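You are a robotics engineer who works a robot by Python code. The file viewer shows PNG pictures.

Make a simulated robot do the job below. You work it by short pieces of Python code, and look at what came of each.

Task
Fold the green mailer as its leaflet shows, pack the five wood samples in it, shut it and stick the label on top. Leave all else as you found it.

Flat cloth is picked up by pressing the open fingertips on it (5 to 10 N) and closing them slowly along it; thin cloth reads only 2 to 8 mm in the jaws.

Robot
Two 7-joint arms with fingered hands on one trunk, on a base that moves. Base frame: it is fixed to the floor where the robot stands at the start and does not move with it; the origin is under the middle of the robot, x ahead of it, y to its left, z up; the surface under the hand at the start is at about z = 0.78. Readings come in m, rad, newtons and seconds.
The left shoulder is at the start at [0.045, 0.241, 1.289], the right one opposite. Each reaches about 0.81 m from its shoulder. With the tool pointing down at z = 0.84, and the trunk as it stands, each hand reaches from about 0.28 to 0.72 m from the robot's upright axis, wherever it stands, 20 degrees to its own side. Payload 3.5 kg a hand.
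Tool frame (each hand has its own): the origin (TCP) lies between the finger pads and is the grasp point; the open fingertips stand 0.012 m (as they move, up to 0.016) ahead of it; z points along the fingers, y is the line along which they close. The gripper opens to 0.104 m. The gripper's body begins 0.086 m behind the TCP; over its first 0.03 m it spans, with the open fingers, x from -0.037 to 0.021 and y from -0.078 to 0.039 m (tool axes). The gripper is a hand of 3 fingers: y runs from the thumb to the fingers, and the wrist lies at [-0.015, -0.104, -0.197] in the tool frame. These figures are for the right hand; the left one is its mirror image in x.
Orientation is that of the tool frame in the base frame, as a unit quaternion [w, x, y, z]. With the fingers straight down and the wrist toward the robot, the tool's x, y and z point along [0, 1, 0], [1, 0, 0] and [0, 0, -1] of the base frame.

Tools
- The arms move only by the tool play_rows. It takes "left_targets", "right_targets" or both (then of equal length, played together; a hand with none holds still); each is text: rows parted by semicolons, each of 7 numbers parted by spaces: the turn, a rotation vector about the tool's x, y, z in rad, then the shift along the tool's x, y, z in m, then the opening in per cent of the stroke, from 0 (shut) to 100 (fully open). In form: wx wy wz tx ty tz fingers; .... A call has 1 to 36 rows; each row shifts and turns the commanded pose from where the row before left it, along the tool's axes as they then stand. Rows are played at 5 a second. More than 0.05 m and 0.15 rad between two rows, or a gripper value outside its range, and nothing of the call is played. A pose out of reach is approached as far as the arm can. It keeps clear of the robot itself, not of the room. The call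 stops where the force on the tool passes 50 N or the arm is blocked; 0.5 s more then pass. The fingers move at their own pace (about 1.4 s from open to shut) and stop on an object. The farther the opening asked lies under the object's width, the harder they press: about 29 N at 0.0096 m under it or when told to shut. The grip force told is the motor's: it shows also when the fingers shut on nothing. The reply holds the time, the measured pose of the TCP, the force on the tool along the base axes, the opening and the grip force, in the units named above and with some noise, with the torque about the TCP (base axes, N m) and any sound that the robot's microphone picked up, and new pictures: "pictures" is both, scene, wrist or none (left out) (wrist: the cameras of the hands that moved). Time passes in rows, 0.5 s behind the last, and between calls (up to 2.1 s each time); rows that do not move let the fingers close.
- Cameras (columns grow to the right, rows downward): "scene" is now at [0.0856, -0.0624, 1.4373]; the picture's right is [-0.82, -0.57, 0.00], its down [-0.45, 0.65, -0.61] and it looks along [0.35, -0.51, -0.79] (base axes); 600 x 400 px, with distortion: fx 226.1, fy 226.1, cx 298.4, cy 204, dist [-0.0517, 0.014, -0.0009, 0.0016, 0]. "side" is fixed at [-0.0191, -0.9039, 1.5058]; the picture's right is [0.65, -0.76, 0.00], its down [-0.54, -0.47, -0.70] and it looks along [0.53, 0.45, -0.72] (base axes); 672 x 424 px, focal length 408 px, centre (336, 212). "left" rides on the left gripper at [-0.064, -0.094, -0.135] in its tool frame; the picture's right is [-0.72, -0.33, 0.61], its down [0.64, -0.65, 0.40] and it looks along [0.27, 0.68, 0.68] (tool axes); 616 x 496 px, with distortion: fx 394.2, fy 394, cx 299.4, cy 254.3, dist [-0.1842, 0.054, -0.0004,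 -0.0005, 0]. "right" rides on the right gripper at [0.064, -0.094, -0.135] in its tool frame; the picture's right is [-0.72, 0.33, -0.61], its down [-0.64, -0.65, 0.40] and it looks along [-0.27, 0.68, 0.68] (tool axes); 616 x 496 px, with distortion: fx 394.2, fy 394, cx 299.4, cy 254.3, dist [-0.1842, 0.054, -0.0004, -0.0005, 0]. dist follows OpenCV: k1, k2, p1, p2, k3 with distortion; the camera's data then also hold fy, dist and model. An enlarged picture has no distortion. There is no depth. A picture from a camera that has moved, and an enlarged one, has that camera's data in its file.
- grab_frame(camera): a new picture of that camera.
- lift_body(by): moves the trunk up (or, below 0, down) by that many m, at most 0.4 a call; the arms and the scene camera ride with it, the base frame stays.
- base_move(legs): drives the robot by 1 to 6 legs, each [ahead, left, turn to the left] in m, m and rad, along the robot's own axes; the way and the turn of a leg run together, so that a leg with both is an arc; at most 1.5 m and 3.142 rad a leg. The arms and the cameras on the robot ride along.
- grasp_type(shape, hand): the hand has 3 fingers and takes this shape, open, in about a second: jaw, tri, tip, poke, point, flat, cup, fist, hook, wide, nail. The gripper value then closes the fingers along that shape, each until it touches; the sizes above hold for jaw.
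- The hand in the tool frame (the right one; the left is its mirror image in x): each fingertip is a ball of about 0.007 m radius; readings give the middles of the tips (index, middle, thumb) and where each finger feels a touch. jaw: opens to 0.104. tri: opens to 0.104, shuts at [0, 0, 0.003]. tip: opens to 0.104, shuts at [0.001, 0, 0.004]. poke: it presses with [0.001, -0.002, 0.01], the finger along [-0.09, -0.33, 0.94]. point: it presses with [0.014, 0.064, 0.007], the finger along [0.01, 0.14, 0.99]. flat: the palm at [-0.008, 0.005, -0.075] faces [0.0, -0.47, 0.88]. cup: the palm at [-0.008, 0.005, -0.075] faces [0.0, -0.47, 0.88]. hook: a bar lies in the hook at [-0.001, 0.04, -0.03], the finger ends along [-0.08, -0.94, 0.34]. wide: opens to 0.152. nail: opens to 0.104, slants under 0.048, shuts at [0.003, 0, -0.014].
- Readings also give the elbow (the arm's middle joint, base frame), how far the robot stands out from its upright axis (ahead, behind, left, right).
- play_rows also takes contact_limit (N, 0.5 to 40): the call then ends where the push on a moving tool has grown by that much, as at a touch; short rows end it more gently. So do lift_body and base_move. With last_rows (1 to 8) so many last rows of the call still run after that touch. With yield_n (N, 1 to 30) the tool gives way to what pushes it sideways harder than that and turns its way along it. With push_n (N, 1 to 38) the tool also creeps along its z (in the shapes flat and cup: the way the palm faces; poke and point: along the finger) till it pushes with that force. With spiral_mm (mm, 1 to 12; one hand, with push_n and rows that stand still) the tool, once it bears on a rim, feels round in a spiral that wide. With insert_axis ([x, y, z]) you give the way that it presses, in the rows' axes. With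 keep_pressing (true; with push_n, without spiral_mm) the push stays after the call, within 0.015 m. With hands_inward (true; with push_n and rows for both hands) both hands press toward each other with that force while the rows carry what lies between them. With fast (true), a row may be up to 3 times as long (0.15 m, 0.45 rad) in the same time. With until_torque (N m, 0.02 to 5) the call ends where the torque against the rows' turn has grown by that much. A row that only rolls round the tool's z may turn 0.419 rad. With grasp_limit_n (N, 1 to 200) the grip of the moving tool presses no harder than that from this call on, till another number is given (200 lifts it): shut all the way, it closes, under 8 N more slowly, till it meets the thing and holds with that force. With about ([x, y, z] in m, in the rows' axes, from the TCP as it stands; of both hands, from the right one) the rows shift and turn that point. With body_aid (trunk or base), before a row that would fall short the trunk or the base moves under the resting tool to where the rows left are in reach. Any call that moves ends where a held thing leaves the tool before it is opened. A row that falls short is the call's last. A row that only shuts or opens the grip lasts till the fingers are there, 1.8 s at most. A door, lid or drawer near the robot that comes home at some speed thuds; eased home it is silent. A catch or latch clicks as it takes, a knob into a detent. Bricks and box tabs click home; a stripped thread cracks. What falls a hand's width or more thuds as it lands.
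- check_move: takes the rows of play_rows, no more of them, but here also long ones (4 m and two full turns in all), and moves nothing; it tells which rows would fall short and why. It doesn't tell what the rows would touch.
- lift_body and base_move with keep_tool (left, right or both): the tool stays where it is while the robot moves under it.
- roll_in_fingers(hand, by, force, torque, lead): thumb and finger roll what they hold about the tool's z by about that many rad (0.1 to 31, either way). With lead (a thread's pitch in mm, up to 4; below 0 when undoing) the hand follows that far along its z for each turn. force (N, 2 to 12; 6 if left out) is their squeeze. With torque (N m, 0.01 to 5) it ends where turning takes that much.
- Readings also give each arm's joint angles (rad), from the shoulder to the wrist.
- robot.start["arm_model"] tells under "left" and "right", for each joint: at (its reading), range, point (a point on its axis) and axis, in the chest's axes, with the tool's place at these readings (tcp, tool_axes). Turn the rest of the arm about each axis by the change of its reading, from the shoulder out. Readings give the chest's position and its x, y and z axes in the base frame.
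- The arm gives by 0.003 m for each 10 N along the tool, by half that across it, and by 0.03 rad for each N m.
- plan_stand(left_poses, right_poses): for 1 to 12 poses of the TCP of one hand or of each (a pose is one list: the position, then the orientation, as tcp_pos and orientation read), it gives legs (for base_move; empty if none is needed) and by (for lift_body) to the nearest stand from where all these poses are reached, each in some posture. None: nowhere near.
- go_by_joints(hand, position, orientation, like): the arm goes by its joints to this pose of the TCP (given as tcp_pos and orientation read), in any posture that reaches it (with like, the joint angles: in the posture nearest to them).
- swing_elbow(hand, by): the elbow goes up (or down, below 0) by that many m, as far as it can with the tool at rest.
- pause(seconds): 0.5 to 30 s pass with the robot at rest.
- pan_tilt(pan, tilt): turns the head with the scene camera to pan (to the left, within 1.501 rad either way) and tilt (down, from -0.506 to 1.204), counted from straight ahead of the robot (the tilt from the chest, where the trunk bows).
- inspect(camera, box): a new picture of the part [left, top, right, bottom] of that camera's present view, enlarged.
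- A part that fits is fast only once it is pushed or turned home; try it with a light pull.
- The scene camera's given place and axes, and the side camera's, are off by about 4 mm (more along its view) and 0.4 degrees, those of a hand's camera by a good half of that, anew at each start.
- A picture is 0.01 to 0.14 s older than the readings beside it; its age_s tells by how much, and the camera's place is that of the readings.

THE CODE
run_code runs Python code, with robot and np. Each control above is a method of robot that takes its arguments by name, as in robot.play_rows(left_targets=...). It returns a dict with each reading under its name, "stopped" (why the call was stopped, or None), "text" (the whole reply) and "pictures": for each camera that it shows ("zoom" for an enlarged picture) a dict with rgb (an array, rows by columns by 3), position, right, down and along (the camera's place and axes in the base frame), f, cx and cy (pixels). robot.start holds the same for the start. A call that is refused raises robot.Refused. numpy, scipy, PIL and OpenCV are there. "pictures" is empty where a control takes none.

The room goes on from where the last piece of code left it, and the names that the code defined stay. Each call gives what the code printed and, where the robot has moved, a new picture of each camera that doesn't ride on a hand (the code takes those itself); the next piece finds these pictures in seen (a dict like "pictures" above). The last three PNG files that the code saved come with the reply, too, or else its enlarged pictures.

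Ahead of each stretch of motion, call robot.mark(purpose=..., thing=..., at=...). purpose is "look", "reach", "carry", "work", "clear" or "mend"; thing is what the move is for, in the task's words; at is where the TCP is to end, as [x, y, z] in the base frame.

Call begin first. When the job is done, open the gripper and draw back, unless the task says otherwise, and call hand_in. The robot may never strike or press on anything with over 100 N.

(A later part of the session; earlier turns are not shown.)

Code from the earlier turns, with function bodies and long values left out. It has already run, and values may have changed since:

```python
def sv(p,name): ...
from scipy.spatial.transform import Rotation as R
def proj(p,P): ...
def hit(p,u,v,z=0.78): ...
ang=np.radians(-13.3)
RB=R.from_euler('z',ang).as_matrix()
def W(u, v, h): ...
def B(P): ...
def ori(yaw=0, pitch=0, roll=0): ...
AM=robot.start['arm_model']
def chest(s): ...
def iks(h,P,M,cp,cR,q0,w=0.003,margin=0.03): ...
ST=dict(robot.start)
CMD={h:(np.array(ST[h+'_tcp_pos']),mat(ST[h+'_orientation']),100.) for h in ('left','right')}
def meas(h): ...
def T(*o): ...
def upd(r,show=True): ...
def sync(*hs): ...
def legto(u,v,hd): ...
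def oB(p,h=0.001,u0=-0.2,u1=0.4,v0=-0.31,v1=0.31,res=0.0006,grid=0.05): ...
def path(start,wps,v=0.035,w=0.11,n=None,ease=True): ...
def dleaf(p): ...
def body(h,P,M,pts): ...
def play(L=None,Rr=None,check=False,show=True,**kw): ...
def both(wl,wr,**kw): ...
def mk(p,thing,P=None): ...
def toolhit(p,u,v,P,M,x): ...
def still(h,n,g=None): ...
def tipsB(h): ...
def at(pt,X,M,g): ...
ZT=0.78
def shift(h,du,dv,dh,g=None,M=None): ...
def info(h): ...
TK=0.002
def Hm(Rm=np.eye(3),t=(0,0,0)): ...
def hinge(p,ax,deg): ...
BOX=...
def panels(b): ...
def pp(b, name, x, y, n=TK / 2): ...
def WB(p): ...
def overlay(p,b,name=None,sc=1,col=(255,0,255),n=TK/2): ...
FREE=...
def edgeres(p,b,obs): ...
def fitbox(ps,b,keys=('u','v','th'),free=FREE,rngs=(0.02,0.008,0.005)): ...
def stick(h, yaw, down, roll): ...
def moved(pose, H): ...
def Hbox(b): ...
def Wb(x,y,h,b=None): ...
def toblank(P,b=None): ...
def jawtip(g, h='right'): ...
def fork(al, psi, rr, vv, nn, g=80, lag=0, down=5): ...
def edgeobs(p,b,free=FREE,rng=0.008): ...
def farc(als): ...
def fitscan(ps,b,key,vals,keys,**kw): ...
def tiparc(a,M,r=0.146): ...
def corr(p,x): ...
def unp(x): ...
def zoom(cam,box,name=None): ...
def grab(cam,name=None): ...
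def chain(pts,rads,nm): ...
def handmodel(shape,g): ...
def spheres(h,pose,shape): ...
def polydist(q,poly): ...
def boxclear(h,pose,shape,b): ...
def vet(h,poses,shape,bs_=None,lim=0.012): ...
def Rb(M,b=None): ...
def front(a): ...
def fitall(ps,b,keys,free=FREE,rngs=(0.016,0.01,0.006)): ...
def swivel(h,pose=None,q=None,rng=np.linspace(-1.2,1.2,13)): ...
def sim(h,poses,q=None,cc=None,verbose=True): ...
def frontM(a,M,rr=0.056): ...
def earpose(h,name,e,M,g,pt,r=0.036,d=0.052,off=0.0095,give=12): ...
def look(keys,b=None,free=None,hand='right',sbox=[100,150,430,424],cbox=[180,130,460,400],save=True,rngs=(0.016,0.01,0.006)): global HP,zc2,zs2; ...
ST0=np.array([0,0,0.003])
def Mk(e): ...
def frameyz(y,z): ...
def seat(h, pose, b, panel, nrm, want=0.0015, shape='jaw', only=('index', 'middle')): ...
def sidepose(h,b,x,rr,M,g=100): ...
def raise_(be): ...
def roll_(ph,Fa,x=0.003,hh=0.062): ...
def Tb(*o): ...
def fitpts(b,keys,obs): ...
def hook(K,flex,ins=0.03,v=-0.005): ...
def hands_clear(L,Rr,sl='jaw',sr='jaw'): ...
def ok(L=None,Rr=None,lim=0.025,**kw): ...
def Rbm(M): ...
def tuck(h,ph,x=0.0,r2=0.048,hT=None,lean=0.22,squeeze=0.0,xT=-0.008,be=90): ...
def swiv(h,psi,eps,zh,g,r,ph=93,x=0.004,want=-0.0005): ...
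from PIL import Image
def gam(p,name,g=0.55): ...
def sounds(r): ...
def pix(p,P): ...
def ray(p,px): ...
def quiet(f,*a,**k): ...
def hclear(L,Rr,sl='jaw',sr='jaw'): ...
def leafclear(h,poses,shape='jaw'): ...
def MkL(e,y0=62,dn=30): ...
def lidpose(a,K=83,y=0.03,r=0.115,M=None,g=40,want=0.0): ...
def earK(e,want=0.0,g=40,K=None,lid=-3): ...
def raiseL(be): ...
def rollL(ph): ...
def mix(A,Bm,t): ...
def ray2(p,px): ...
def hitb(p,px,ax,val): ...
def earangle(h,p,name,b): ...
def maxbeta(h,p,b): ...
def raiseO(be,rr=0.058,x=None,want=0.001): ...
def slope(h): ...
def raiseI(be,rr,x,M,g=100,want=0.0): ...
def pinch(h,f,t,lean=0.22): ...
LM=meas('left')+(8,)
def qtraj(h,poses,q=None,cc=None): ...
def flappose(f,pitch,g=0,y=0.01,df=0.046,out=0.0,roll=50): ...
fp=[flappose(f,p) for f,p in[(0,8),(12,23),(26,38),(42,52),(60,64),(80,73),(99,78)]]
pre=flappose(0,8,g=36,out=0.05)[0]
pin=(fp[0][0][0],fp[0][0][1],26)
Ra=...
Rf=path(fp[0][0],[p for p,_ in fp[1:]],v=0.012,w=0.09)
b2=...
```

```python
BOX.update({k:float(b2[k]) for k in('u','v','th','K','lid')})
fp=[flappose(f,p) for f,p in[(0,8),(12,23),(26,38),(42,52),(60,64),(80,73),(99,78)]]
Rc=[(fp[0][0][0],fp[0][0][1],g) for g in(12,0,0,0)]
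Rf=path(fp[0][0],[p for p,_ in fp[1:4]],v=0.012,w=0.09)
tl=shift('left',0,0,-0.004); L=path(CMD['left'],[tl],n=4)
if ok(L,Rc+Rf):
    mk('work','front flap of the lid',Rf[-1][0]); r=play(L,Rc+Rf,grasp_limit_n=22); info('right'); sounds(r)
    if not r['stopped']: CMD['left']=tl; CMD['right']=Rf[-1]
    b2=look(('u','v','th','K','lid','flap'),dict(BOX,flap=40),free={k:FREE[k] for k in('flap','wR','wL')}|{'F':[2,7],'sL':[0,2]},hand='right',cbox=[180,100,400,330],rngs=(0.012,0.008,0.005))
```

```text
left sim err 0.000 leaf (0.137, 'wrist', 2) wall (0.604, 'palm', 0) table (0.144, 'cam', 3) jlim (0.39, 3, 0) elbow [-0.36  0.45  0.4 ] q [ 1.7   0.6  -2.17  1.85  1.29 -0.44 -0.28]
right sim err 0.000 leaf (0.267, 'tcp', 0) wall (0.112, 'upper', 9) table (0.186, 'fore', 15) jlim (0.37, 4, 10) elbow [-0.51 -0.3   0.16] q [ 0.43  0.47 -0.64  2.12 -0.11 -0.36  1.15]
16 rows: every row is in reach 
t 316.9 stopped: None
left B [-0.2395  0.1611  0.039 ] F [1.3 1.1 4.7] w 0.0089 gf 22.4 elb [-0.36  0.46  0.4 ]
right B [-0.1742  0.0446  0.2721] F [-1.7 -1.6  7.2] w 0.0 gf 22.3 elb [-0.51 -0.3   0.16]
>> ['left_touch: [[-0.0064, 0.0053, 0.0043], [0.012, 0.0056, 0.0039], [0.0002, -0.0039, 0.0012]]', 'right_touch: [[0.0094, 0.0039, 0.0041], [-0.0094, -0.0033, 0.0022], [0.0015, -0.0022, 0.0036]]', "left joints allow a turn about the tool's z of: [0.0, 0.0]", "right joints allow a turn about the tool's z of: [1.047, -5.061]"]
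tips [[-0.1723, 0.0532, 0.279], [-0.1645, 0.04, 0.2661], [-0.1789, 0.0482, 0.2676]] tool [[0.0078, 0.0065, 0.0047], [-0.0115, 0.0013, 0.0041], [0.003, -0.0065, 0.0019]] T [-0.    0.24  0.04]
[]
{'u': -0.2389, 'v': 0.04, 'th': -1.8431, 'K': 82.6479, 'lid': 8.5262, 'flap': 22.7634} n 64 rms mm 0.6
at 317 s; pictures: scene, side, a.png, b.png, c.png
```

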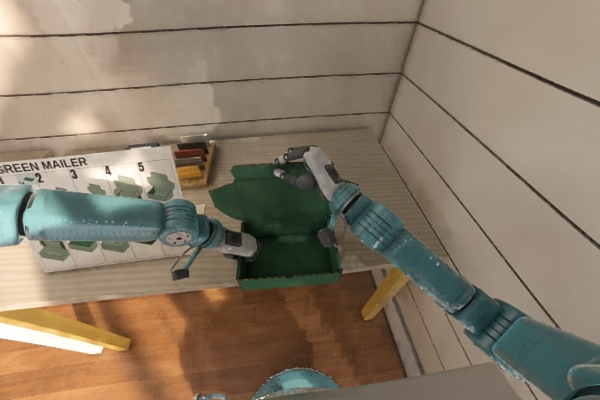

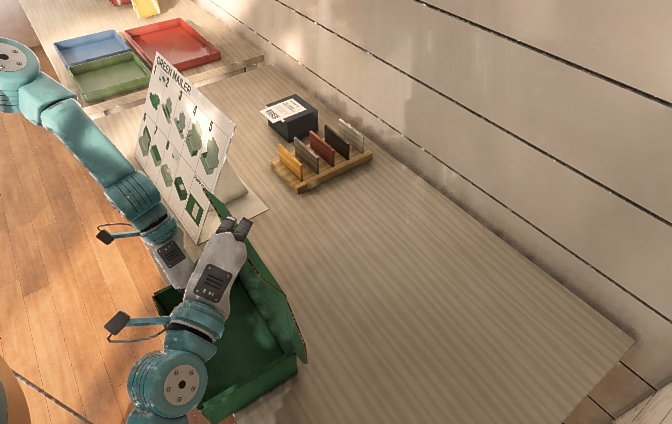

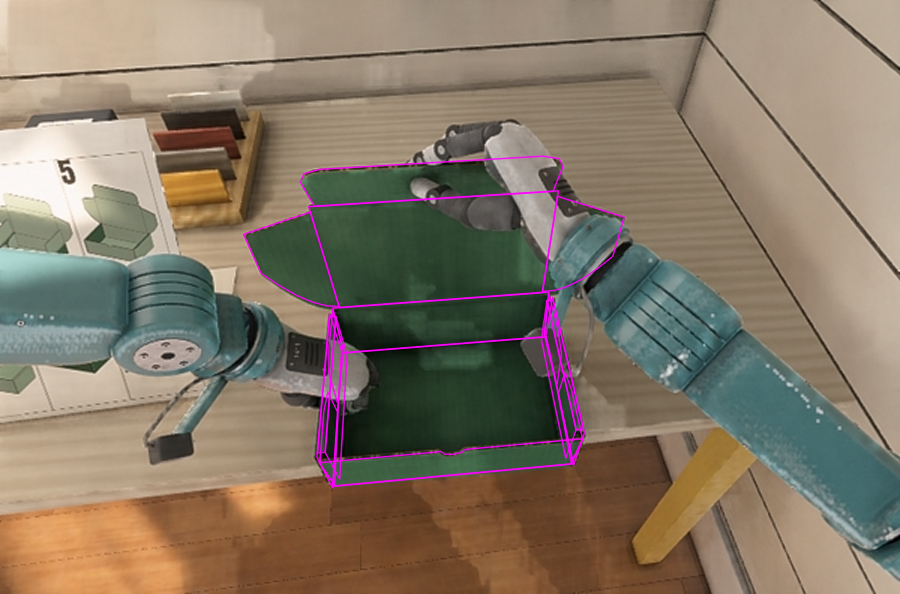

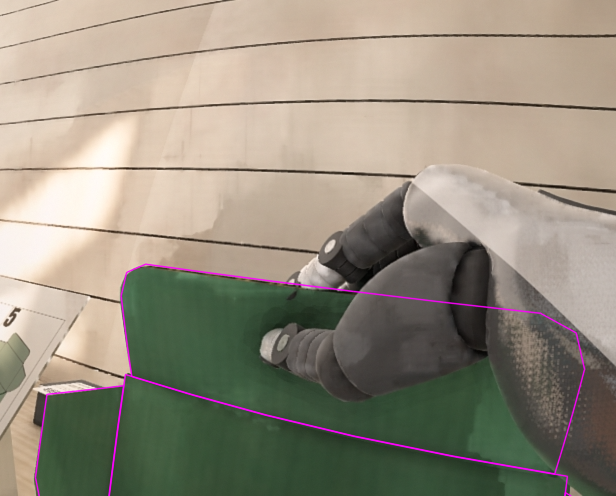

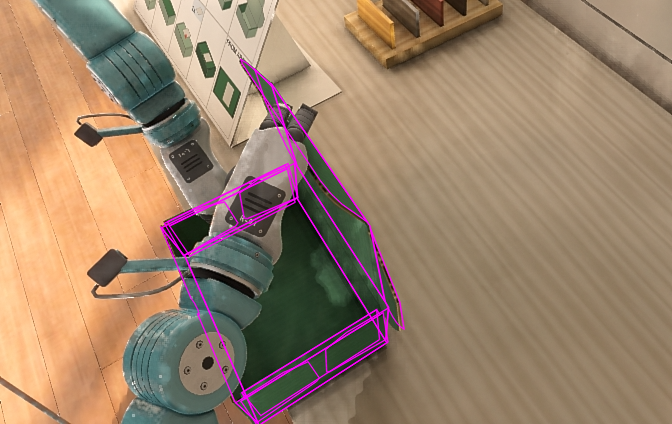

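```python
fp2=[flappose(f,p) for f,p in[(60,65),(80,74),(102,79)]]
Rf=path(CMD['right'],[p for p,_ in fp2],v=0.009,w=0.09); Rf+=[Rf[-1]]
if ok(None,Rf):
    mk('work','front flap of the lid',Rf[-1][0]); r=play(None,Rf); info('right'); sounds(r)
    if not r['stopped']: CMD['right']=Rf[-1]
    b2=look(('u','v','th','K','lid','flap'),dict(BOX,flap=92,lid=5),free={k:FREE[k] for k in('flap','wR','wL')}|{'F':[2,7],'sL':[0,2]},hand='right',cbox=[180,100,400,330],rngs=(0.012,0.008,0.005))
```

```text
right sim err 0.000 leaf (0.271, 'tcp', 7) wall (0.129, 'upper', 0) table (0.088, 'fore', 8) jlim (0.4, 4, 0) elbow [-0.58 -0.23  0.12] q [ 0.18  0.21 -0.43  1.81 -0.41  0.42  0.88]
10 rows: every row is in reach 
t 319.0 stopped: None
left B [-0.2395  0.1612  0.039 ] F [ 0.7 -0.4  4.4] w 0.0089 gf 22.0 elb [-0.36  0.45  0.4 ]
right B [-0.19    0.0476  0.2286] F [-0.2  3.2  7.1] w 0.0 gf 21.8 elb [-0.58 -0.23  0.12]
>> ['left_touch: [[-0.006, 0.0069, 0.0042], [0.0122, 0.0057, 0.0041], [0.0004, -0.0045, 0.0017]]', 'right_touch: [[0.0051, -0.0014, 0.0041], [-0.0112, 0.003, 0.0056], [-0.0007, -0.0033, 0.0024]]', "right joints allow a turn about the tool's z of: [0.698, -3.84]"]
tips [[-0.1913, 0.0532, 0.2315], [-0.179, 0.0439, 0.2339], [-0.1882, 0.0477, 0.2204]] tool [[0.0051, 0.0025, 0.003], [-0.0098, 0.0072, 0.004], [-0.0024, -0.0077, 0.0022]] T [ 0.02 -0.14 -0.07]
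[]
{'u': -0.2379, 'v': 0.0407, 'th': -2.4076, 'K': 84.182, 'lid': 3.575, 'flap': 92.9206} n 92 rms mm 0.64
at 319 s; pictures: scene, side, a.png, b.png, c.png
```

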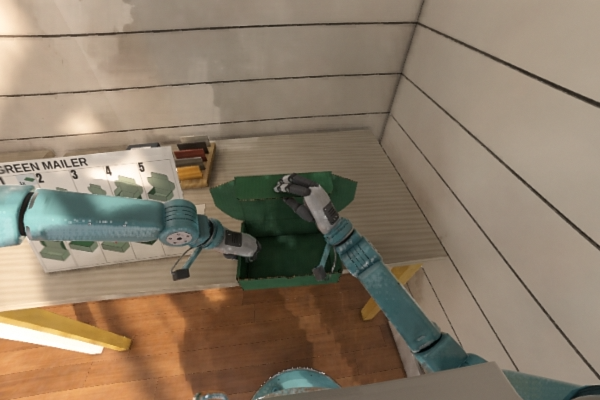

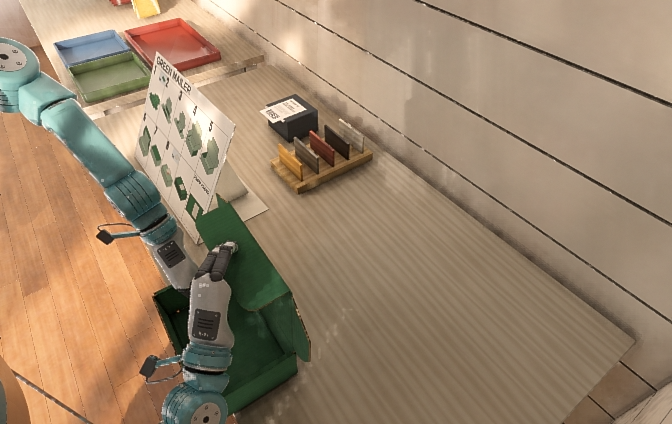

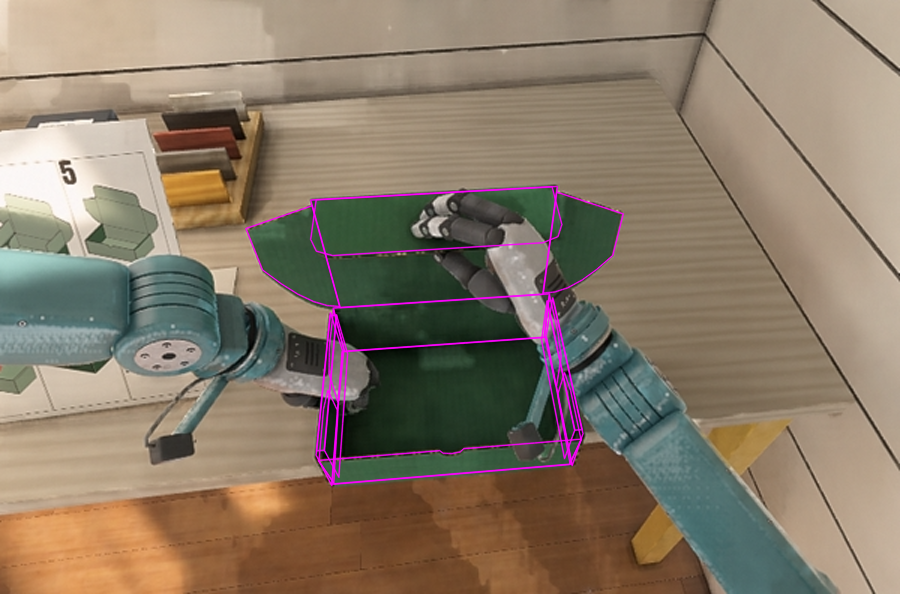

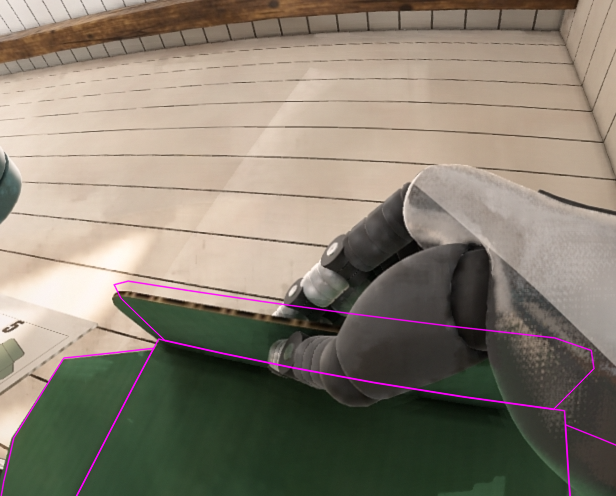

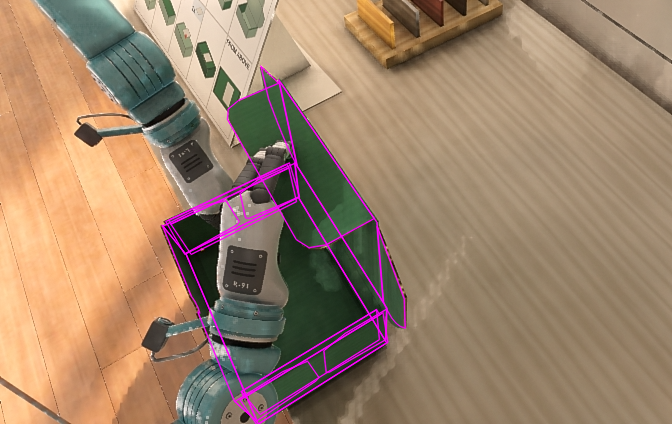

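```python
BOX.update({k:float(b2[k]) for k in('u','v','th','K','lid')}); BOX['flap']=96
zsR=zoom('side',[262,112,382,200]); zcR=zoom('scene',[160,128,230,194]); zsL=zoom('side',[250,85,330,150])
sv(zsR,'a.png'); sv(zcR,'b.png'); sv(zsL,'c.png')
```

```text
at 319 s; pictures: a.png, b.png, c.png
```

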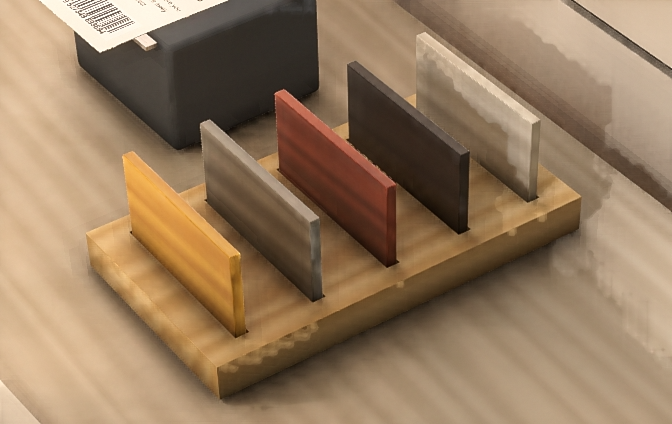

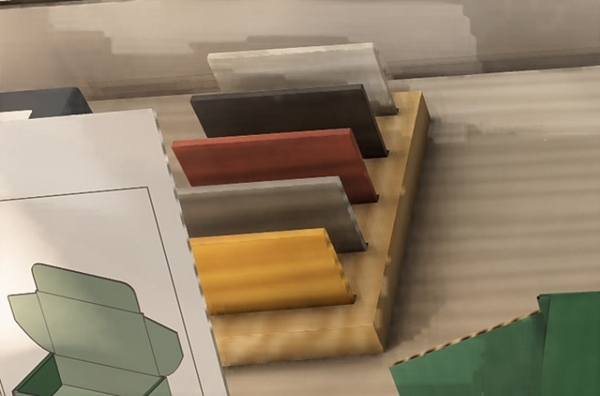

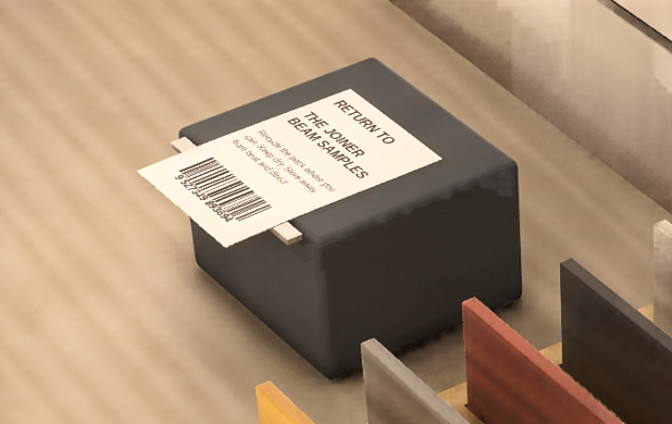

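```python
nm=['yellow','grey','red','dark','pale']
# top front right corner, bottom front right (at the rack's top), top front left
S_=[((231,257),(326,234),(235,334),(350,301),(123,156),None),((309,222),(339,181),(313,298),(363,249),(201,125),None),((386,187),(351,133),(388,264),(374,201),(275,94),(172,147)),((460,154),(362,89),(458,231),(384,156),(347,65),(190,101)),((531,123),(374,48),(528,199),(393,114),(416,37),(206,58))]
for n,(a,b,c,d,e,f) in zip(nm,S_):
    t=T((zsR,*a),(zcR,*b)); print(n,t,T((zsR,*c),(zcR,*d)),T((zsR,*e),(zcR,*f)) if f else B(hit(zsR,*e,ZT+t[0][2])).round(4))
print('rack front right top',T((zsR,218,368),(zcR,374,323)),'bottom',T((zsR,220,398),(zcR,383,351)),'back right top',T((zsR,581,195),(zcR,420,92)))
print('rack front left top',B(hit(zsR,86,234,ZT+0.024)).round(4))
```

```text
yellow (array([0.1064, 0.3192, 0.0777]), array([2.7, 2.6])) (array([0.1064, 0.3217, 0.024 ]), array([0.8, 0.8])) [0.1066 0.4298 0.0777]
grey (array([0.1549, 0.3186, 0.0789]), array([1.9, 1.8])) (array([0.157 , 0.3215, 0.0235]), array([1.5, 1.4])) [0.1558 0.4275 0.0789]
red (array([0.2054, 0.3192, 0.0785]), array([2.3, 2.1])) (array([0.2082, 0.322 , 0.0222]), array([1.6, 1.4])) (array([0.2067, 0.4296, 0.0765]), array([1.7, 1.7]))
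dark (array([0.2561, 0.3199, 0.0776]), array([2.5, 2.2])) (array([0.2573, 0.3218, 0.0228]), array([1.5, 1.3])) (array([0.257 , 0.4297, 0.0763]), array([1.2, 1.1]))
pale (array([0.3053, 0.319 , 0.0778]), array([2.7, 2.4])) (array([0.3091, 0.3226, 0.0215]), array([1.3, 1.2])) (array([0.307 , 0.43  , 0.0763]), array([0.4, 0.3]))
rack front right top (array([0.0845, 0.3043, 0.0239]), array([0.8, 0.8])) bottom (array([0.085 , 0.3062, 0.    ]), array([1.2, 1.1])) back right top (array([0.3364, 0.3073, 0.0209]), array([2.1, 1.8]))
rack front left top [0.0846 0.4446 0.024 ]
at 319 s; pictures: none, as the robot has not moved
```

```python
zsS=zoom('side',[125,40,300,250]); 
p=dict(zsS); im=Image.fromarray(p['rgb'].astype(np.uint8)); 
from PIL import ImageDraw
d=ImageDraw.Draw(im)
pl=[W(-0.19,0.303,0),W(-0.04,0.303,0.254),W(-0.04,0.73,0.254),W(-0.19,0.73,0),W(-0.19,0.303,0)]
d.line([tuple(proj(p,x)) for x in pl],fill=(255,0,255)); im.save('a.png')
print(im.size, ST['chest position'],ST['robot x, y, heading'],ST['chest axes'])
```

```text
(672, 424) [-0.2589, -0.4004, 1.2004] [-0.3028, -0.3887, -0.228] [[0.965, -0.2269, -0.1314], [0.2289, 0.9735, -0.0003], [0.1279, -0.0298, 0.9913]]
at 319 s; pictures: a.png
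```

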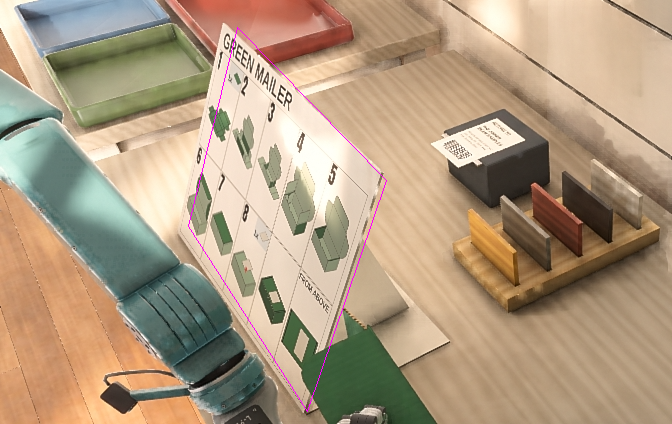

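```python
tr_=T((zsS,382,173),(zcR,154,110)); print('top right',tr_)
print('top left',B(hit(zsS,221,22,ZT+tr_[0][2])).round(3),'bottom right',B(hit(zsS,308,413,ZT+0.002)).round(3),'bottom left',B(hit(zsS,178,232,ZT+0.002)).round(3),'plate corner',B(hit(zsS,451,342,ZT+0.002)).round(3),'strut foot',B(hit(zsS,409,308,ZT+0.002)).round(3),B(hit(zsS,369,327,ZT+0.002)).round(3))
x,y,th=ST['robot x, y, heading']; cp,cR=chest(ST); Rz=R.from_euler('z',th).as_matrix()
CH0=Rz.T@(cp-[x,y,0]); CR0=Rz.T@cR; print(CH0.round(4),R.from_matrix(CR0).as_euler('xyz',degrees=True).round(2))
def standcc(u,v,hd,dz=0.0):
    Rz=R.from_euler('z',ang+np.radians(hd)).as_matrix(); P=W(u,v,0); P[2]=0
    return P+Rz@(CH0+[-0.215*dz,0,dz]),Rz@R.from_euler('y',np.radians(-39*dz)).as_matrix()@CR0
print(B(standcc(-0.684,0.0625,0.24)[0]),B(cp),ang)
```

```text
top right (array([-0.0435,  0.3028,  0.2634]), array([1.1, 2.9]))
top left [-0.056  0.735  0.263] bottom right [-0.19   0.299  0.002] bottom left [-0.206  0.724  0.002] plate corner [-0.002  0.302  0.002] strut foot [-0.015  0.388  0.002] [-0.072  0.386  0.002]
[ 0.0454 -0.0015  1.2004] [-0.02  7.55 -0.17]
[-0.63858579  0.06121572  0.4204    ] [-0.63912371  0.06121152  0.4204    ] -0.23212879051524585
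at 319 s; pictures: none, as the robot has not moved
```

```python
def dleaf(p):
    a=np.array([-0.19,0.0]); b=np.array([-0.043,0.264]); q=np.array([p[0],p[2]])
    t=np.clip((q-a)@(b-a)/((b-a)@(b-a)),0,1); d2=np.linalg.norm(q-a-t*(b-a))
    d=np.hypot(d2,max(0.30-p[1],p[1]-0.735,0))
    a=np.array([-0.012,0.0]); b=np.array([-0.07,0.21]); t=np.clip((q-a)@(b-a)/((b-a)@(b-a)),0,1)
    return min(d,np.hypot(np.linalg.norm(q-a-t*(b-a)),p[1]-0.387))
SU=[0.1095,0.159,0.209,0.2595,0.3095]; SV=0.375; SH=0.0425; SD=np.array([0.003,0.055,0.035])
def dbox(C,c,hs): return np.linalg.norm(np.maximum(np.abs(C-c)-hs,0),axis=-1)
def armsph(pts):
    o=[]
    for t in np.linspace(0,1,8): o+=[(B(pts[1]+t*(pts[3]-pts[1])),0.068,'upper'),(B(pts[3]+t*(pts[5]-pts[3])),0.068-0.016*min(1,2*t),'fore')]
    return o
def panelclear(C,rad,nm,b):
    w=(9,)
    for k,(H,poly) in panels(b).items():
        q=(np.linalg.inv(H)@np.c_[C,np.ones(len(C))].T).T; d=np.hypot(polydist(q[:,:2],poly),q[:,2]-TK/2)-TK/2-rad; i=d.argmin()
        if k!='base': w=min(w,(round(float(d[i]),3),k,nm[i]))
    return w
def scene_check(h,poses,b,q=None,cc=None,left=range(0),held=None,shape='jaw',verbose=True):
    cp,cR=cc or chest(ST); q=np.array(ST[h+'_joint angles']) if q is None else q; rg=np.array(AM[h]['range'])
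    o=dict(leaf=(9,),box=(9,),wall=(9,),rack=(9,),table=(9,),jl=(9,),err=(0,),step=(0,))
    for i,p in enumerate(poses):
        q0=q; q,e,pts=iks(h,p[0],p[1],cp,cR,q); o['err']=min(o['err'],(-round(float(e),4),i))
        if i: o['step']=min(o['step'],(-round(float(np.abs(q-q0).max()),2),i))
        mm=np.minimum(q-rg[:,0],rg[:,1]-q); o['jl']=min(o['jl'],(round(float(mm.min()),2),int(mm.argmin())+1,i))
        C,rad,nm=spheres(h,p,shape); A=armsph(pts); C=np.vstack([C,[a[0] for a in A]]); rad=np.r_[rad,[a[1] for a in A]]; nm=nm+[a[2] for a in A]
        if held is not None and held[i] is not None:
            S=np.array([B(p[0]+p[1]@x) for x in held[i]]); C=np.vstack([C,S]); rad=np.r_[rad,[0.003]*len(S)]; nm=nm+['held']*len(S)
        def rec(k,d): j=int(np.argmin(d)); o[k]=min(o[k],(round(float(d[j]),3),nm[j],i))
        rec('leaf',np.array([dleaf(c) for c in C])-rad); rec('wall',np.minimum(C[:,1]+0.498,0.405-C[:,0])-rad)
        nh=np.array([n!='held' for n in nm])
        rec('table',np.where(nh,np.hypot(np.maximum(C[:,2],0),np.maximum(-0.291-C[:,0],0))-rad,9))
        d=np.where(nh,dbox(C,np.array([0.21,0.375,0.012]),np.array([0.126,0.07,0.012])),9); d=np.minimum(d,dbox(C,np.array([0.23,0.565,0.038]),np.array([0.058,0.058,0.038])))
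        for j in left: d=np.minimum(d,dbox(C,np.array([SU[j],SV,SH]),SD))
        rec('rack',d-rad)
        if b is not None: o['box']=min(o['box'],panelclear(C,rad,nm,b)+(i,))
    if verbose: print(' ',o,'q',q.round(2),'elb',B(pts[3]).round(2))
    return q,o
def pickpose(i,roll=35,pitch=4,g=20,dv=-0.03,hh=0.061): return at(ST0,W(SU[i],SV+dv,hh),ori(0,pitch,roll),g)
def placepose(i,pk,b,tilt,x0=-0.034,y0=0.0,lift=0.001,k=None):
    # rigid motion that takes sample i from the rack to: lower near edge at x0, tipped away from the robot by tilt
    k=i if k is None else k
    E=np.array([SU[i]+0.003,SV,SH-0.035]); Rm=R.from_euler('z',b['th'],degrees=True).as_matrix()@R.from_euler('y',tilt,degrees=True).as_matrix()
    H=np.eye(4); H[:3,:3]=Rm; H[:3,3]=B(Wb(x0,y0,0.002+0.006*k+lift,b))-Rm@E
    return moved(pk,H)
def heldpts(i,pk): return [pk[1].T@(W(SU[i],SV+a*0.055,SH+c*0.035)-pk[0]) for a in(-1,0,1) for c in(-1,1)]
def up(p,du=0,dv=0,dh=0,g=None): return (p[0]+RB@np.array([du,dv,dh]),p[1],p[2] if g is None else g)
def cycle(i,b,roll=35,tilt=45,pitch=4):
    pk=pickpose(i,roll,pitch); gk=up(pk,g=0)
    pl=placepose(i,gk,b,tilt); ab=placepose(i,gk,b,tilt*0.55,x0=-0.035,lift=0.095-0.006*i)
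    sd=placepose(i,gk,b,tilt*0.25,x0=-0.04,y0=0.16,lift=0.10-0.006*i)
    return pk,[up(gk,dh=0.024),up(gk,dv=-0.07,du=-0.01,dh=0.06),sd,ab,pl]
FB=dict(BOX,flap=53,K=83,lid=3)
qs=np.array([0.9,0.4,-0.6,1.2,0.6,-1.0,0.5])
for st,bx in[((-0.49,0.36,25),(0.02,-0.03,-20)),((-0.49,0.36,25),(0.08,0.0,-20)),((-0.49,0.36,25),(0.08,0.02,0)),((-0.49,0.30,25),(0.10,0.02,-10))]:
    cc=standcc(*st); b=dict(FB,u=bx[0],v=bx[1],th=bx[2]); print(st,bx)
    for i in(0,4):
        pk,w=cycle(i,b); q,_,_=iks('right',pk[0],pk[1],*cc,qs); P_=[pk]+path(up(pk,g=0),w,v=0.04,w=0.14,ease=False)
        scene_check('right',P_,b,q,cc,left=range(i+1,5),held=[heldpts(i,pk)]*len(P_))
```

```text
(-0.49, 0.36, 25) (0.02, -0.03, -20)
  {'leaf': (0.024, 'cam', 1), 'box': (0.005, 'lid', 'index', 14), 'wall': (0.251, 'middle', 0), 'rack': (0.007, 'middle', 0), 'table': (0.025, 'middletip', 14), 'jl': (0.26, 4, 6), 'err': (-0.0002, 13), 'step': (-0.36, 14)} q [-0.57  1.11  0.59  1.19  1.8  -1.23  0.4 ] elb [-0.27 -0.11  0.31]
  {'leaf': (0.076, 'fore', 0), 'box': (-0.003, 'flap', 'fore', 5), 'wall': (0.051, 'middle', 0), 'rack': (0.024, 'middletip', 0), 'table': (0.048, 'middletip', 0), 'jl': (0.26, 4, 11), 'err': (-0.0001, 1), 'step': (-0.31, 8)} q [-0.63  1.11  0.71  1.25  1.77 -1.28  0.45] elb [-0.27 -0.11  0.32]
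(-0.49, 0.36, 25) (0.08, 0.0, -20)
  {'leaf': (0.023, 'cam', 2), 'box': (0.005, 'lid', 'index', 13), 'wall': (0.251, 'middle', 0), 'rack': (0.007, 'middle', 0), 'table': (0.025, 'middletip', 13), 'jl': (0.4, 4, 4), 'err': (-0.0002, 8), 'step': (-0.5, 13)} q [-0.12  1.18  0.2   1.03  1.76 -1.24  0.44] elb [-0.21 -0.09  0.3 ]
  {'leaf': (0.076, 'fore', 0), 'box': (-0.004, 'flap', 'fore', 4), 'wall': (0.051, 'middle', 0), 'rack': (0.024, 'middletip', 0), 'table': (0.048, 'middletip', 0), 'jl': (0.42, 4, 9), 'err': (-0.0002, 11), 'step': (-0.47, 16)} q [-0.23  1.24  0.28  1.1   1.82 -1.24  0.48] elb [-0.21 -0.1   0.32]
(-0.49, 0.36, 25) (0.08, 0.02, 0)
  {'leaf': (0.024, 'cam', 1), 'box': (0.005, 'lid', 'index', 13), 'wall': (0.242, 'palmtip', 13), 'rack': (0.007, 'middle', 0), 'table': (0.025, 'middletip', 13), 'jl': (0.37, 4, 5), 'err': (-0.0002, 8), 'step': (-0.74, 13)} q [ 0.51  1.17 -0.38  0.72  1.77 -1.42  0.06] elb [-0.15 -0.05  0.31]
  {'leaf': (0.076, 'fore', 0), 'box': (-0.045, 'flap', 'fore', 4), 'wall': (0.051, 'middle', 0), 'rack': (0.024, 'middletip', 0), 'table': (0.048, 'middletip', 0), 'jl': (0.42, 4, 10), 'err': (-0.0002, 6), 'step': (-0.72, 17)} q [ 0.45  1.22 -0.32  0.82  1.79 -1.44  0.13] elb [-0.16 -0.06  0.32]
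(-0.49, 0.3, 25) (0.1, 0.02, -10)
  {'leaf': (0.021, 'cam', 2), 'box': (0.005, 'lid', 'index', 13), 'wall': (0.236, 'index', 13), 'rack': (0.007, 'middle', 0), 'table': (0.025, 'middletip', 13), 'jl': (0.39, 4, 5), 'err': (-0.0002, 8), 'step': (-0.41, 13)} q [ 0.25  1.12 -0.09  1.08  1.64 -1.3   0.48] elb [-0.18 -0.12  0.29]
  {'leaf': (0.089, 'fore', 0), 'box': (-0.031, 'flap', 'wrist', 4), 'wall': (0.051, 'middle', 0), 'rack': (0.024, 'middletip', 0), 'table': (0.048, 'middletip', 0), 'jl': (0.4, 4, 9), 'err': (-0.0002, 2), 'step': (-0.47, 16)} q [ 0.22  1.2  -0.11  1.14  1.71 -1.29  0.53] elb [-0.18 -0.13  0.31]
at 319 s; pictures: none, as the robot has not moved
```

```python
def pickpose(i,roll=30,pitch=1,g=20,dv=-0.03,hh=0.064): return at(ST0,W(SU[i],SV+dv,hh),ori(0,pitch,roll),g)
def placepose(i,pk,b,tilt,x0=0.045,y0=0.0,lift=0.001,k=None):
    # lower near edge of the sample at x0; the sample tipped toward the robot by tilt
    k=i if k is None else k
    E=np.array([SU[i]-0.003,SV,SH-0.035]); Rm=R.from_euler('z',b['th'],degrees=True).as_matrix()@R.from_euler('y',-tilt,degrees=True).as_matrix()
    H=np.eye(4); H[:3,:3]=Rm; H[:3,3]=B(Wb(x0,y0,0.002+0.006*k+lift,b))-Rm@E
    return moved(pk,H)
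def cycle(i,b,roll=30,tilt=26):
    pk=pickpose(i,roll); gk=up(pk,g=0); x0=0.045-0.006*i
    pl=placepose(i,gk,b,tilt,x0); ab=placepose(i,gk,b,tilt*0.85,x0=0.02,y0=0.035,lift=0.085-0.006*i)
    sd=placepose(i,gk,b,tilt*0.5,x0=0.0,y0=0.17,lift=0.10-0.006*i)
    mid=(W(0.10+0.02*i,0.235,0.11),mix(gk[1],sd[1],0.2),0)
    return pk,[up(gk,dh=0.023),up(gk,dv=-0.045,du=-0.012*i,dh=0.034),mid,sd,ab,pl]
def mirM(M,b):  # mirror a left-hand orientation about the box's middle plane
    Q=R.from_euler('z',b['th'],degrees=True).as_matrix(); m=Q.T@RB.T@M; return RB@Q@(np.diag([1,-1,1])@m@np.diag([-1,1,1]))
def mir(p,b):
    q=toblank(p[0],b); return (Wb(q[0],-q[1],q[2],b),mirM(p[1],b),p[2])
def RY(a): return RB@R.from_euler('y',a,degrees=True).as_matrix()@RB.T
def closekeys(b):
    o=[]
    for w,lid,M in[(0,3,ori(15,10,-28)),(45,3,frameyz([0.75,0.66,-0.2],[0.25,-0.45,-0.85])),(93,3,frameyz([0.6,0.75,-0.22],[0.33,-0.42,-0.85])),(93,50,RY(-28)@frameyz([0.6,0.75,-0.22],[0.33,-0.42,-0.85]))]:
        bb=dict(b,wL=w,wR=w,lid=lid); o.append(at(ST0,WB(pp(bb,'wL',0.155+0.108,0.113+0.043)),Rb(M,b),5))
    pad=[]
    for lid in(3,55):
        bb=dict(b,wL=95,wR=95,lid=lid); pad.append(at(jawtip(30,'left'),WB(pp(bb,'wL',0.155+0.11,0.113+0.006,-0.008)),Rb(RY(-(lid-10))@stick('left',-93,38,0),b),30))
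    return o,pad
qL=np.array([0.5,0.4,-0.5,1.7,0.3,-1.0,0.6]); qR=qL.copy()
for bx in[(-0.08,-0.10,-25),(-0.12,-0.06,-20),(-0.10,-0.05,-15),(-0.14,-0.04,-15),(-0.06,-0.04,-20)]:
    b=dict(FB,u=bx[0],v=bx[1],th=bx[2]); cc=standcc(-0.49,0.36,25); print('BOX',bx)
    for i in(0,4):
        pk,w=cycle(i,b); q,_,_=iks('right',pk[0],pk[1],*cc,qs); P_=[pk]+path(up(pk,g=0),w,v=0.04,w=0.14,ease=False)
        scene_check('right',P_,b,q,cc,left=range(i+1,5),held=[heldpts(i,pk)]*len(P_))
    D=max(0.45,(bx[0]+0.5)/np.cos(np.radians(bx[2]))); c=B(Wb(-D,0,0,b)); cc=standcc(c[0],c[1],bx[2]); print('  stand',c.round(3))
    o,pad=closekeys(b)
    for ks_ in(o,pad):
        for h in('left','right'):
            kk=ks_ if h=='left' else [mir(p,b) for p in ks_]
            q,_,_=iks(h,kk[0][0],kk[0][1],*cc,qL); q,oo=scene_check(h,[kk[0]]+path(kk[0],kk[1:],v=0.02,ease=False),None,q,cc,verbose=False); print('   ',h,{k:oo[k] for k in('leaf','wall','table','jl','err')})
```

```text
BOX (-0.08, -0.1, -25)
  {'leaf': (0.03, 'cam', 1), 'box': (0.015, 'F', 'cuff', 16), 'wall': (0.25, 'middle', 0), 'rack': (0.008, 'middle', 0), 'table': (0.043, 'thumbtip', 16), 'jl': (0.03, 1, 12), 'err': (-0.0002, 13), 'step': (-0.47, 12)} q [-0.71  0.19  1.12  1.68  1.99 -0.63 -0.83] elb [-0.48  0.01  0.21]
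  {'leaf': (0.066, 'fore', 0), 'box': (0.016, 'pL', 'held', 15), 'wall': (0.05, 'middle', 0), 'rack': (0.027, 'middletip', 0), 'table': (0.051, 'middletip', 0), 'jl': (0.03, 1, 15), 'err': (-0.0002, 14), 'step': (-0.45, 15)} q [-0.79  0.13  1.14  1.8   2.   -0.62 -0.78] elb [-0.51  0.01  0.23]
  stand [-0.5    0.096  0.   ]
    left {'leaf': (-0.004, 'fore', 0), 'wall': (0.29, 'middle', 0), 'table': (0.054, 'fore', 11), 'jl': (0.05, 6, 7), 'err': (-0.0002, 12)}
    right {'leaf': (0.418, 'cam', 11), 'wall': (0.132, 'fore', 0), 'table': (0.11, 'middletip', 12), 'jl': (0.05, 6, 7), 'err': (-0.0002, 12)}
    left {'leaf': (-0.028, 'fore', 0), 'wall': (0.299, 'palmtip', 0), 'table': (0.075, 'fore', 9), 'jl': (0.46, 4, 5), 'err': (-0.0001, 0)}
    right {'leaf': (0.491, 'thumbtip', 9), 'wall': (0.086, 'fore', 0), 'table': (0.102, 'fore', 9), 'jl': (0.46, 4, 6), 'err': (-0.0001, 0)}
BOX (-0.12, -0.06, -20)
  {'leaf': (0.03, 'cam', 1), 'box': (0.015, 'F', 'cuff', 16), 'wall': (0.25, 'middle', 0), 'rack': (0.008, 'middle', 0), 'table': (0.043, 'thumbtip', 16), 'jl': (0.03, 1, 12), 'err': (-0.0275, 9), 'step': (-0.37, 12)} q [-0.75  0.06  1.12  1.79  2.02 -0.73 -0.91] elb [-0.51  0.03  0.22]
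  {'leaf': (0.066, 'fore', 0), 'box': (-0.003, 'flap', 'fore', 5), 'wall': (0.05, 'middle', 0), 'rack': (0.027, 'middletip', 0), 'table': (0.051, 'middletip', 0), 'jl': (0.03, 1, 15), 'err': (-0.027, 12), 'step': (-0.41, 15)} q [-0.82  0.    1.16  1.89  2.05 -0.74 -0.88] elb [-0.54  0.04  0.23]
  stand [-0.543  0.094  0.   ]
    left {'leaf': (0.052, 'fore', 3), 'wall': (0.342, 'middle', 0), 'table': (0.061, 'fore', 10), 'jl': (0.03, 6, 7), 'err': (-0.0002, 12)}
    right {'leaf': (0.405, 'cam', 11), 'wall': (0.135, 'fore', 0), 'table': (0.11, 'middletip', 12), 'jl': (0.03, 6, 7), 'err': (-0.0002, 12)}
    left {'leaf': (0.006, 'fore', 0), 'wall': (0.352, 'middle', 0), 'table': (0.082, 'fore', 4), 'jl': (0.42, 4, 5), 'err': (-0.0001, 5)}
    right {'leaf': (0.46, 'thumbtip', 9), 'wall': (0.108, 'fore', 0), 'table': (0.106, 'thumbtip', 9), 'jl': (0.42, 4, 5), 'err': (-0.0001, 5)}
BOX (-0.1, -0.05, -15)
  {'leaf': (0.03, 'cam', 1), 'box': (0.005, 'wL', 'middle', 6), 'wall': (0.25, 'middle', 0), 'rack': (0.008, 'middle', 0), 'table': (0.043, 'thumbtip', 15), 'jl': (0.03, 1, 11), 'err': (-0.0215, 9), 'step': (-0.39, 11)} q [-0.73  0.15  1.09  1.75  2.03 -0.75 -0.92] elb [-0.5   0.01  0.22]
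  {'leaf': (0.066, 'fore', 0), 'box': (-0.014, 'flap', 'fore', 5), 'wall': (0.05, 'middle', 0), 'rack': (0.027, 'middletip', 0), 'table': (0.051, 'middletip', 0), 'jl': (0.03, 1, 15), 'err': (-0.0214, 12), 'step': (-0.42, 15)} q [-0.81  0.09  1.12  1.86  2.05 -0.76 -0.88] elb [-0.52  0.02  0.23]
  stand [-0.535  0.066  0.   ]
    left {'leaf': (0.061, 'fore', 4), 'wall': (0.335, 'middle', 0), 'table': (0.065, 'fore', 9), 'jl': (0.03, 6, 7), 'err': (-0.0002, 12)}
    right {'leaf': (0.397, 'cam', 10), 'wall': (0.115, 'fore', 0), 'table': (0.11, 'middletip', 12), 'jl': (0.03, 6, 7), 'err': (-0.0002, 12)}
    left {'leaf': (0.006, 'fore', 0), 'wall': (0.345, 'middle', 0), 'table': (0.087, 'fore', 3), 'jl': (0.42, 4, 5), 'err': (-0.0001, 5)}
    right {'leaf': (0.453, 'thumbtip', 9), 'wall': (0.087, 'fore', 0), 'table': (0.096, 'fore', 9), 'jl': (0.42, 4, 5), 'err': (-0.0001, 5)}
BOX (-0.14, -0.04, -15)
  {'leaf': (0.03, 'cam', 1), 'box': (-0.016, 'flap', 'fore', 4), 'wall': (0.25, 'middle', 0), 'rack': (0.008, 'middle', 0), 'table': (0.043, 'thumbtip', 16), 'jl': (0.03, 1, 12), 'err': (-0.0387, 9), 'step': (-0.32, 9)} q [-0.76  0.03  1.13  1.8   2.05 -0.82 -0.97] elb [-0.52  0.04  0.22]
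  {'leaf': (0.066, 'fore', 0), 'box': (-0.036, 'flap', 'fore', 6), 'wall': (0.05, 'middle', 0), 'rack': (0.027, 'middletip', 0), 'table': (0.051, 'middletip', 0), 'jl': (0.03, 1, 16), 'err': (-0.0377, 13), 'step': (-0.32, 2)} q [-0.84 -0.03  1.16  1.9   2.09 -0.83 -0.95] elb [-0.54  0.05  0.24]
  stand [-0.575  0.076  0.   ]
    left {'leaf': (0.094, 'fore', 0), 'wall': (0.375, 'middle', 0), 'table': (0.077, 'fore', 9), 'jl': (0.03, 6, 7), 'err': (-0.0002, 12)}
    right {'leaf': (0.403, 'cam', 10), 'wall': (0.125, 'fore', 0), 'table': (0.11, 'middletip', 12), 'jl': (0.03, 6, 7), 'err': (-0.0002, 12)}
    left {'leaf': (0.027, 'fore', 0), 'wall': (0.385, 'middle', 0), 'table': (0.09, 'fore', 9), 'jl': (0.42, 4, 5), 'err': (-0.0001, 5)}
    right {'leaf': (0.447, 'thumbtip', 9), 'wall': (0.097, 'fore', 0), 'table': (0.106, 'thumbtip', 9), 'jl': (0.42, 4, 5), 'err': (-0.0001, 5)}
BOX (-0.06, -0.04, -20)
  {'leaf': (0.03, 'cam', 1), 'box': (0.014, 'iL', 'held', 11), 'wall': (0.25, 'middle', 0), 'rack': (0.008, 'middle', 0), 'table': (0.043, 'thumbtip', 14), 'jl': (0.03, 1, 10), 'err': (-0.0134, 8), 'step': (-0.51, 11)} q [-0.74  0.2   0.98  1.82  1.94 -0.52 -0.77] elb [-0.49  0.    0.22]
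  {'leaf': (0.066, 'fore', 0), 'box': (0.009, 'flap', 'fore', 5), 'wall': (0.05, 'middle', 0), 'rack': (0.027, 'middletip', 0), 'table': (0.051, 'middletip', 0), 'jl': (0.03, 1, 15), 'err': (-0.011, 12), 'step': (-0.5, 15)} q [-0.83  0.15  1.01  1.94  1.94 -0.51 -0.72] elb [-0.51  0.01  0.24]
  stand [-0.5   0.12  0.  ]
    left {'leaf': (0.005, 'fore', 0), 'wall': (0.282, 'middle', 0), 'table': (0.054, 'fore', 11), 'jl': (0.06, 6, 7), 'err': (-0.0002, 12)}
    right {'leaf': (0.365, 'cam', 11), 'wall': (0.161, 'fore', 0), 'table': (0.11, 'middletip', 12), 'jl': (0.06, 6, 7), 'err': (-0.0002, 12)}
    left {'leaf': (-0.044, 'fore', 9), 'wall': (0.292, 'middle', 0), 'table': (0.077, 'fore', 6), 'jl': (0.48, 4, 5), 'err': (-0.0002, 7)}
    right {'leaf': (0.436, 'thumbtip', 9), 'wall': (0.134, 'fore', 0), 'table': (0.091, 'fore', 9), 'jl': (0.48, 4, 5), 'err': (-0.0001, 0)}
at 319 s; pictures: none, as the robot has not moved
```

```python
def cycle(i,b,roll=30,tilt=26):
    pk=pickpose(i,roll); gk=up(pk,g=0); x0=0.045-0.006*i
    pl=placepose(i,gk,b,tilt,x0); ab=placepose(i,gk,b,tilt*0.8,x0=0.022,y0=0.03,lift=0.085-0.006*i)
    a1=up(gk,dh=0.023); a2=up(gk,dv=-0.04,du=-0.004*i,dh=0.05)
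    mid=(0.5*(a2[0]+ab[0])+RB@[-0.015,0,0.02],mix(gk[1],ab[1],0.5),0)
    return pk,[a1,a2,mid,ab,pl]
for st,bx in[((-0.49,0.36,25),(0.15,0.02,-45)),((-0.49,0.36,25),(0.12,0.04,-45)),((-0.49,0.30,28),(0.12,0.02,-45)),((-0.49,0.33,28),(0.15,0.04,-55)),((-0.49,0.33,28),(0.15,0.04,-35))]:
    b=dict(FB,u=bx[0],v=bx[1],th=bx[2]); cc=standcc(*st); print('BOX',st,bx)
    for i in(0,4):
        pk,w=cycle(i,b); q,_,_=iks('right',pk[0],pk[1],*cc,qs); P_=[pk]+path(up(pk,g=0),w,v=0.04,w=0.14,ease=False)
        scene_check('right',P_,b,q,cc,left=range(i+1,5),held=[heldpts(i,pk)]*len(P_)); print('     start q',q.round(2),len(P_))
```

```text
BOX (-0.49, 0.36, 25) (0.15, 0.02, -45)
  {'leaf': (0.029, 'cam', 1), 'box': (0.009, 'iL', 'held', 8), 'wall': (0.173, 'held', 10), 'rack': (0.008, 'middle', 0), 'table': (0.043, 'thumbtip', 12), 'jl': (0.3, 4, 5), 'err': (-0.0002, 12), 'step': (-0.18, 12)} q [-0.28  0.53  0.44  1.79 -0.3  -0.63  1.51] elb [-0.33 -0.01  0.17]
     start q [ 0.31  0.67 -0.3   1.89  0.46 -1.02  1.09] 13
  {'leaf': (0.066, 'fore', 0), 'box': (0.008, 'pL', 'held', 9), 'wall': (0.05, 'middle', 0), 'rack': (0.027, 'middletip', 0), 'table': (0.051, 'middletip', 0), 'jl': (0.48, 4, 10), 'err': (-0.0002, 1), 'step': (-0.25, 3)} q [-0.37  0.58  0.42  1.95 -0.31 -0.76  1.6 ] elb [-0.34 -0.03  0.19]
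     start q [ 1.04  0.43 -0.39  0.65  0.86 -0.73  0.35] 13
BOX (-0.49, 0.36, 25) (0.12, 0.04, -45)
  {'leaf': (0.029, 'cam', 1), 'box': (0.008, 'pL', 'held', 7), 'wall': (0.204, 'held', 9), 'rack': (0.008, 'middle', 0), 'table': (0.043, 'thumbtip', 11), 'jl': (0.24, 4, 5), 'err': (-0.0002, 11), 'step': (-0.19, 11)} q [-0.37  0.48  0.42  1.92 -0.38 -0.69  1.58] elb [-0.36 -0.01  0.18]
     start q [ 0.31  0.67 -0.3   1.89  0.46 -1.02  1.09] 12
  {'leaf': (0.066, 'fore', 0), 'box': (0.008, 'pL', 'held', 9), 'wall': (0.05, 'middle', 0), 'rack': (0.027, 'middletip', 0), 'table': (0.051, 'middletip', 0), 'jl': (0.35, 4, 10), 'err': (-0.0002, 2), 'step': (-0.27, 3)} q [-0.45  0.55  0.39  2.06 -0.39 -0.82  1.67] elb [-0.37 -0.03  0.19]
     start q [ 1.04  0.43 -0.39  0.65  0.86 -0.73  0.35] 13
BOX (-0.49, 0.3, 28) (0.12, 0.02, -45)
  {'leaf': (0.029, 'cam', 1), 'box': (0.008, 'iL', 'held', 8), 'wall': (0.204, 'held', 10), 'rack': (0.008, 'middle', 0), 'table': (0.043, 'thumbtip', 12), 'jl': (0.18, 4, 6), 'err': (-0.0002, 12), 'step': (-0.19, 12)} q [-0.41  0.49  0.36  1.99 -0.48 -0.8   1.71] elb [-0.35 -0.07  0.18]
     start q [ 0.37  0.58 -0.35  1.87  0.34 -1.08  1.17] 13
  {'leaf': (0.089, 'fore', 0), 'box': (0.008, 'iL', 'held', 10), 'wall': (0.05, 'middle', 0), 'rack': (0.027, 'middletip', 0), 'table': (0.051, 'middletip', 0), 'jl': (0.28, 4, 11), 'err': (-0.0002, 2), 'step': (-0.25, 3)} q [-0.48  0.54  0.33  2.13 -0.48 -0.93  1.75] elb [-0.35 -0.09  0.19]
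     start q [ 1.04  0.39 -0.4   0.67  0.74 -0.72  0.49] 14
BOX (-0.49, 0.33, 28) (0.15, 0.04, -55)
  {'leaf': (0.029, 'cam', 1), 'box': (0.009, 'F', 'held', 7), 'wall': (0.167, 'held', 10), 'rack': (0.008, 'middle', 0), 'table': (0.043, 'thumbtip', 12), 'jl': (0.23, 4, 6), 'err': (-0.0001, 12), 'step': (-0.17, 12)} q [-0.28  0.59  0.22  1.91 -0.54 -1.05  1.86] elb [-0.3  -0.04  0.18]
     start q [ 0.3   0.66 -0.3   1.91  0.4  -1.05  1.15] 13
  {'leaf': (0.083, 'fore', 0), 'box': (0.008, 'iL', 'held', 9), 'wall': (0.05, 'middle', 0), 'rack': (0.027, 'middletip', 0), 'table': (0.051, 'middletip', 0), 'jl': (0.39, 4, 11), 'err': (-0.0002, 3), 'step': (-0.26, 3)} q [-0.32  0.68  0.16  2.04 -0.51 -1.21  1.91] elb [-0.3  -0.06  0.2 ]
     start q [ 0.99  0.46 -0.38  0.74  0.79 -0.74  0.47] 13
BOX (-0.49, 0.33, 28) (0.15, 0.04, -35)
  {'leaf': (0.029, 'cam', 1), 'box': (0.009, 'iL', 'held', 8), 'wall': (0.179, 'held', 11), 'rack': (0.008, 'middle', 0), 'table': (0.043, 'thumbtip', 12), 'jl': (0.27, 4, 5), 'err': (-0.0001, 12), 'step': (-0.18, 12)} q [-0.34  0.52  0.47  1.83 -0.17 -0.52  1.38] elb [-0.33 -0.04  0.18]
     start q [ 0.3   0.66 -0.3   1.91  0.4  -1.05  1.15] 13
  {'leaf': (0.083, 'fore', 0), 'box': (0.008, 'pL', 'held', 9), 'wall': (0.05, 'middle', 0), 'rack': (0.027, 'middletip', 0), 'table': (0.051, 'middletip', 0), 'jl': (0.43, 4, 10), 'err': (-0.0001, 1), 'step': (-0.24, 3)} q [-0.42  0.53  0.48  1.98 -0.19 -0.62  1.44] elb [-0.34 -0.05  0.19]
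     start q [ 0.99  0.46 -0.38  0.74  0.79 -0.74  0.47] 13
at 319 s; pictures: none, as the robot has not moved
```

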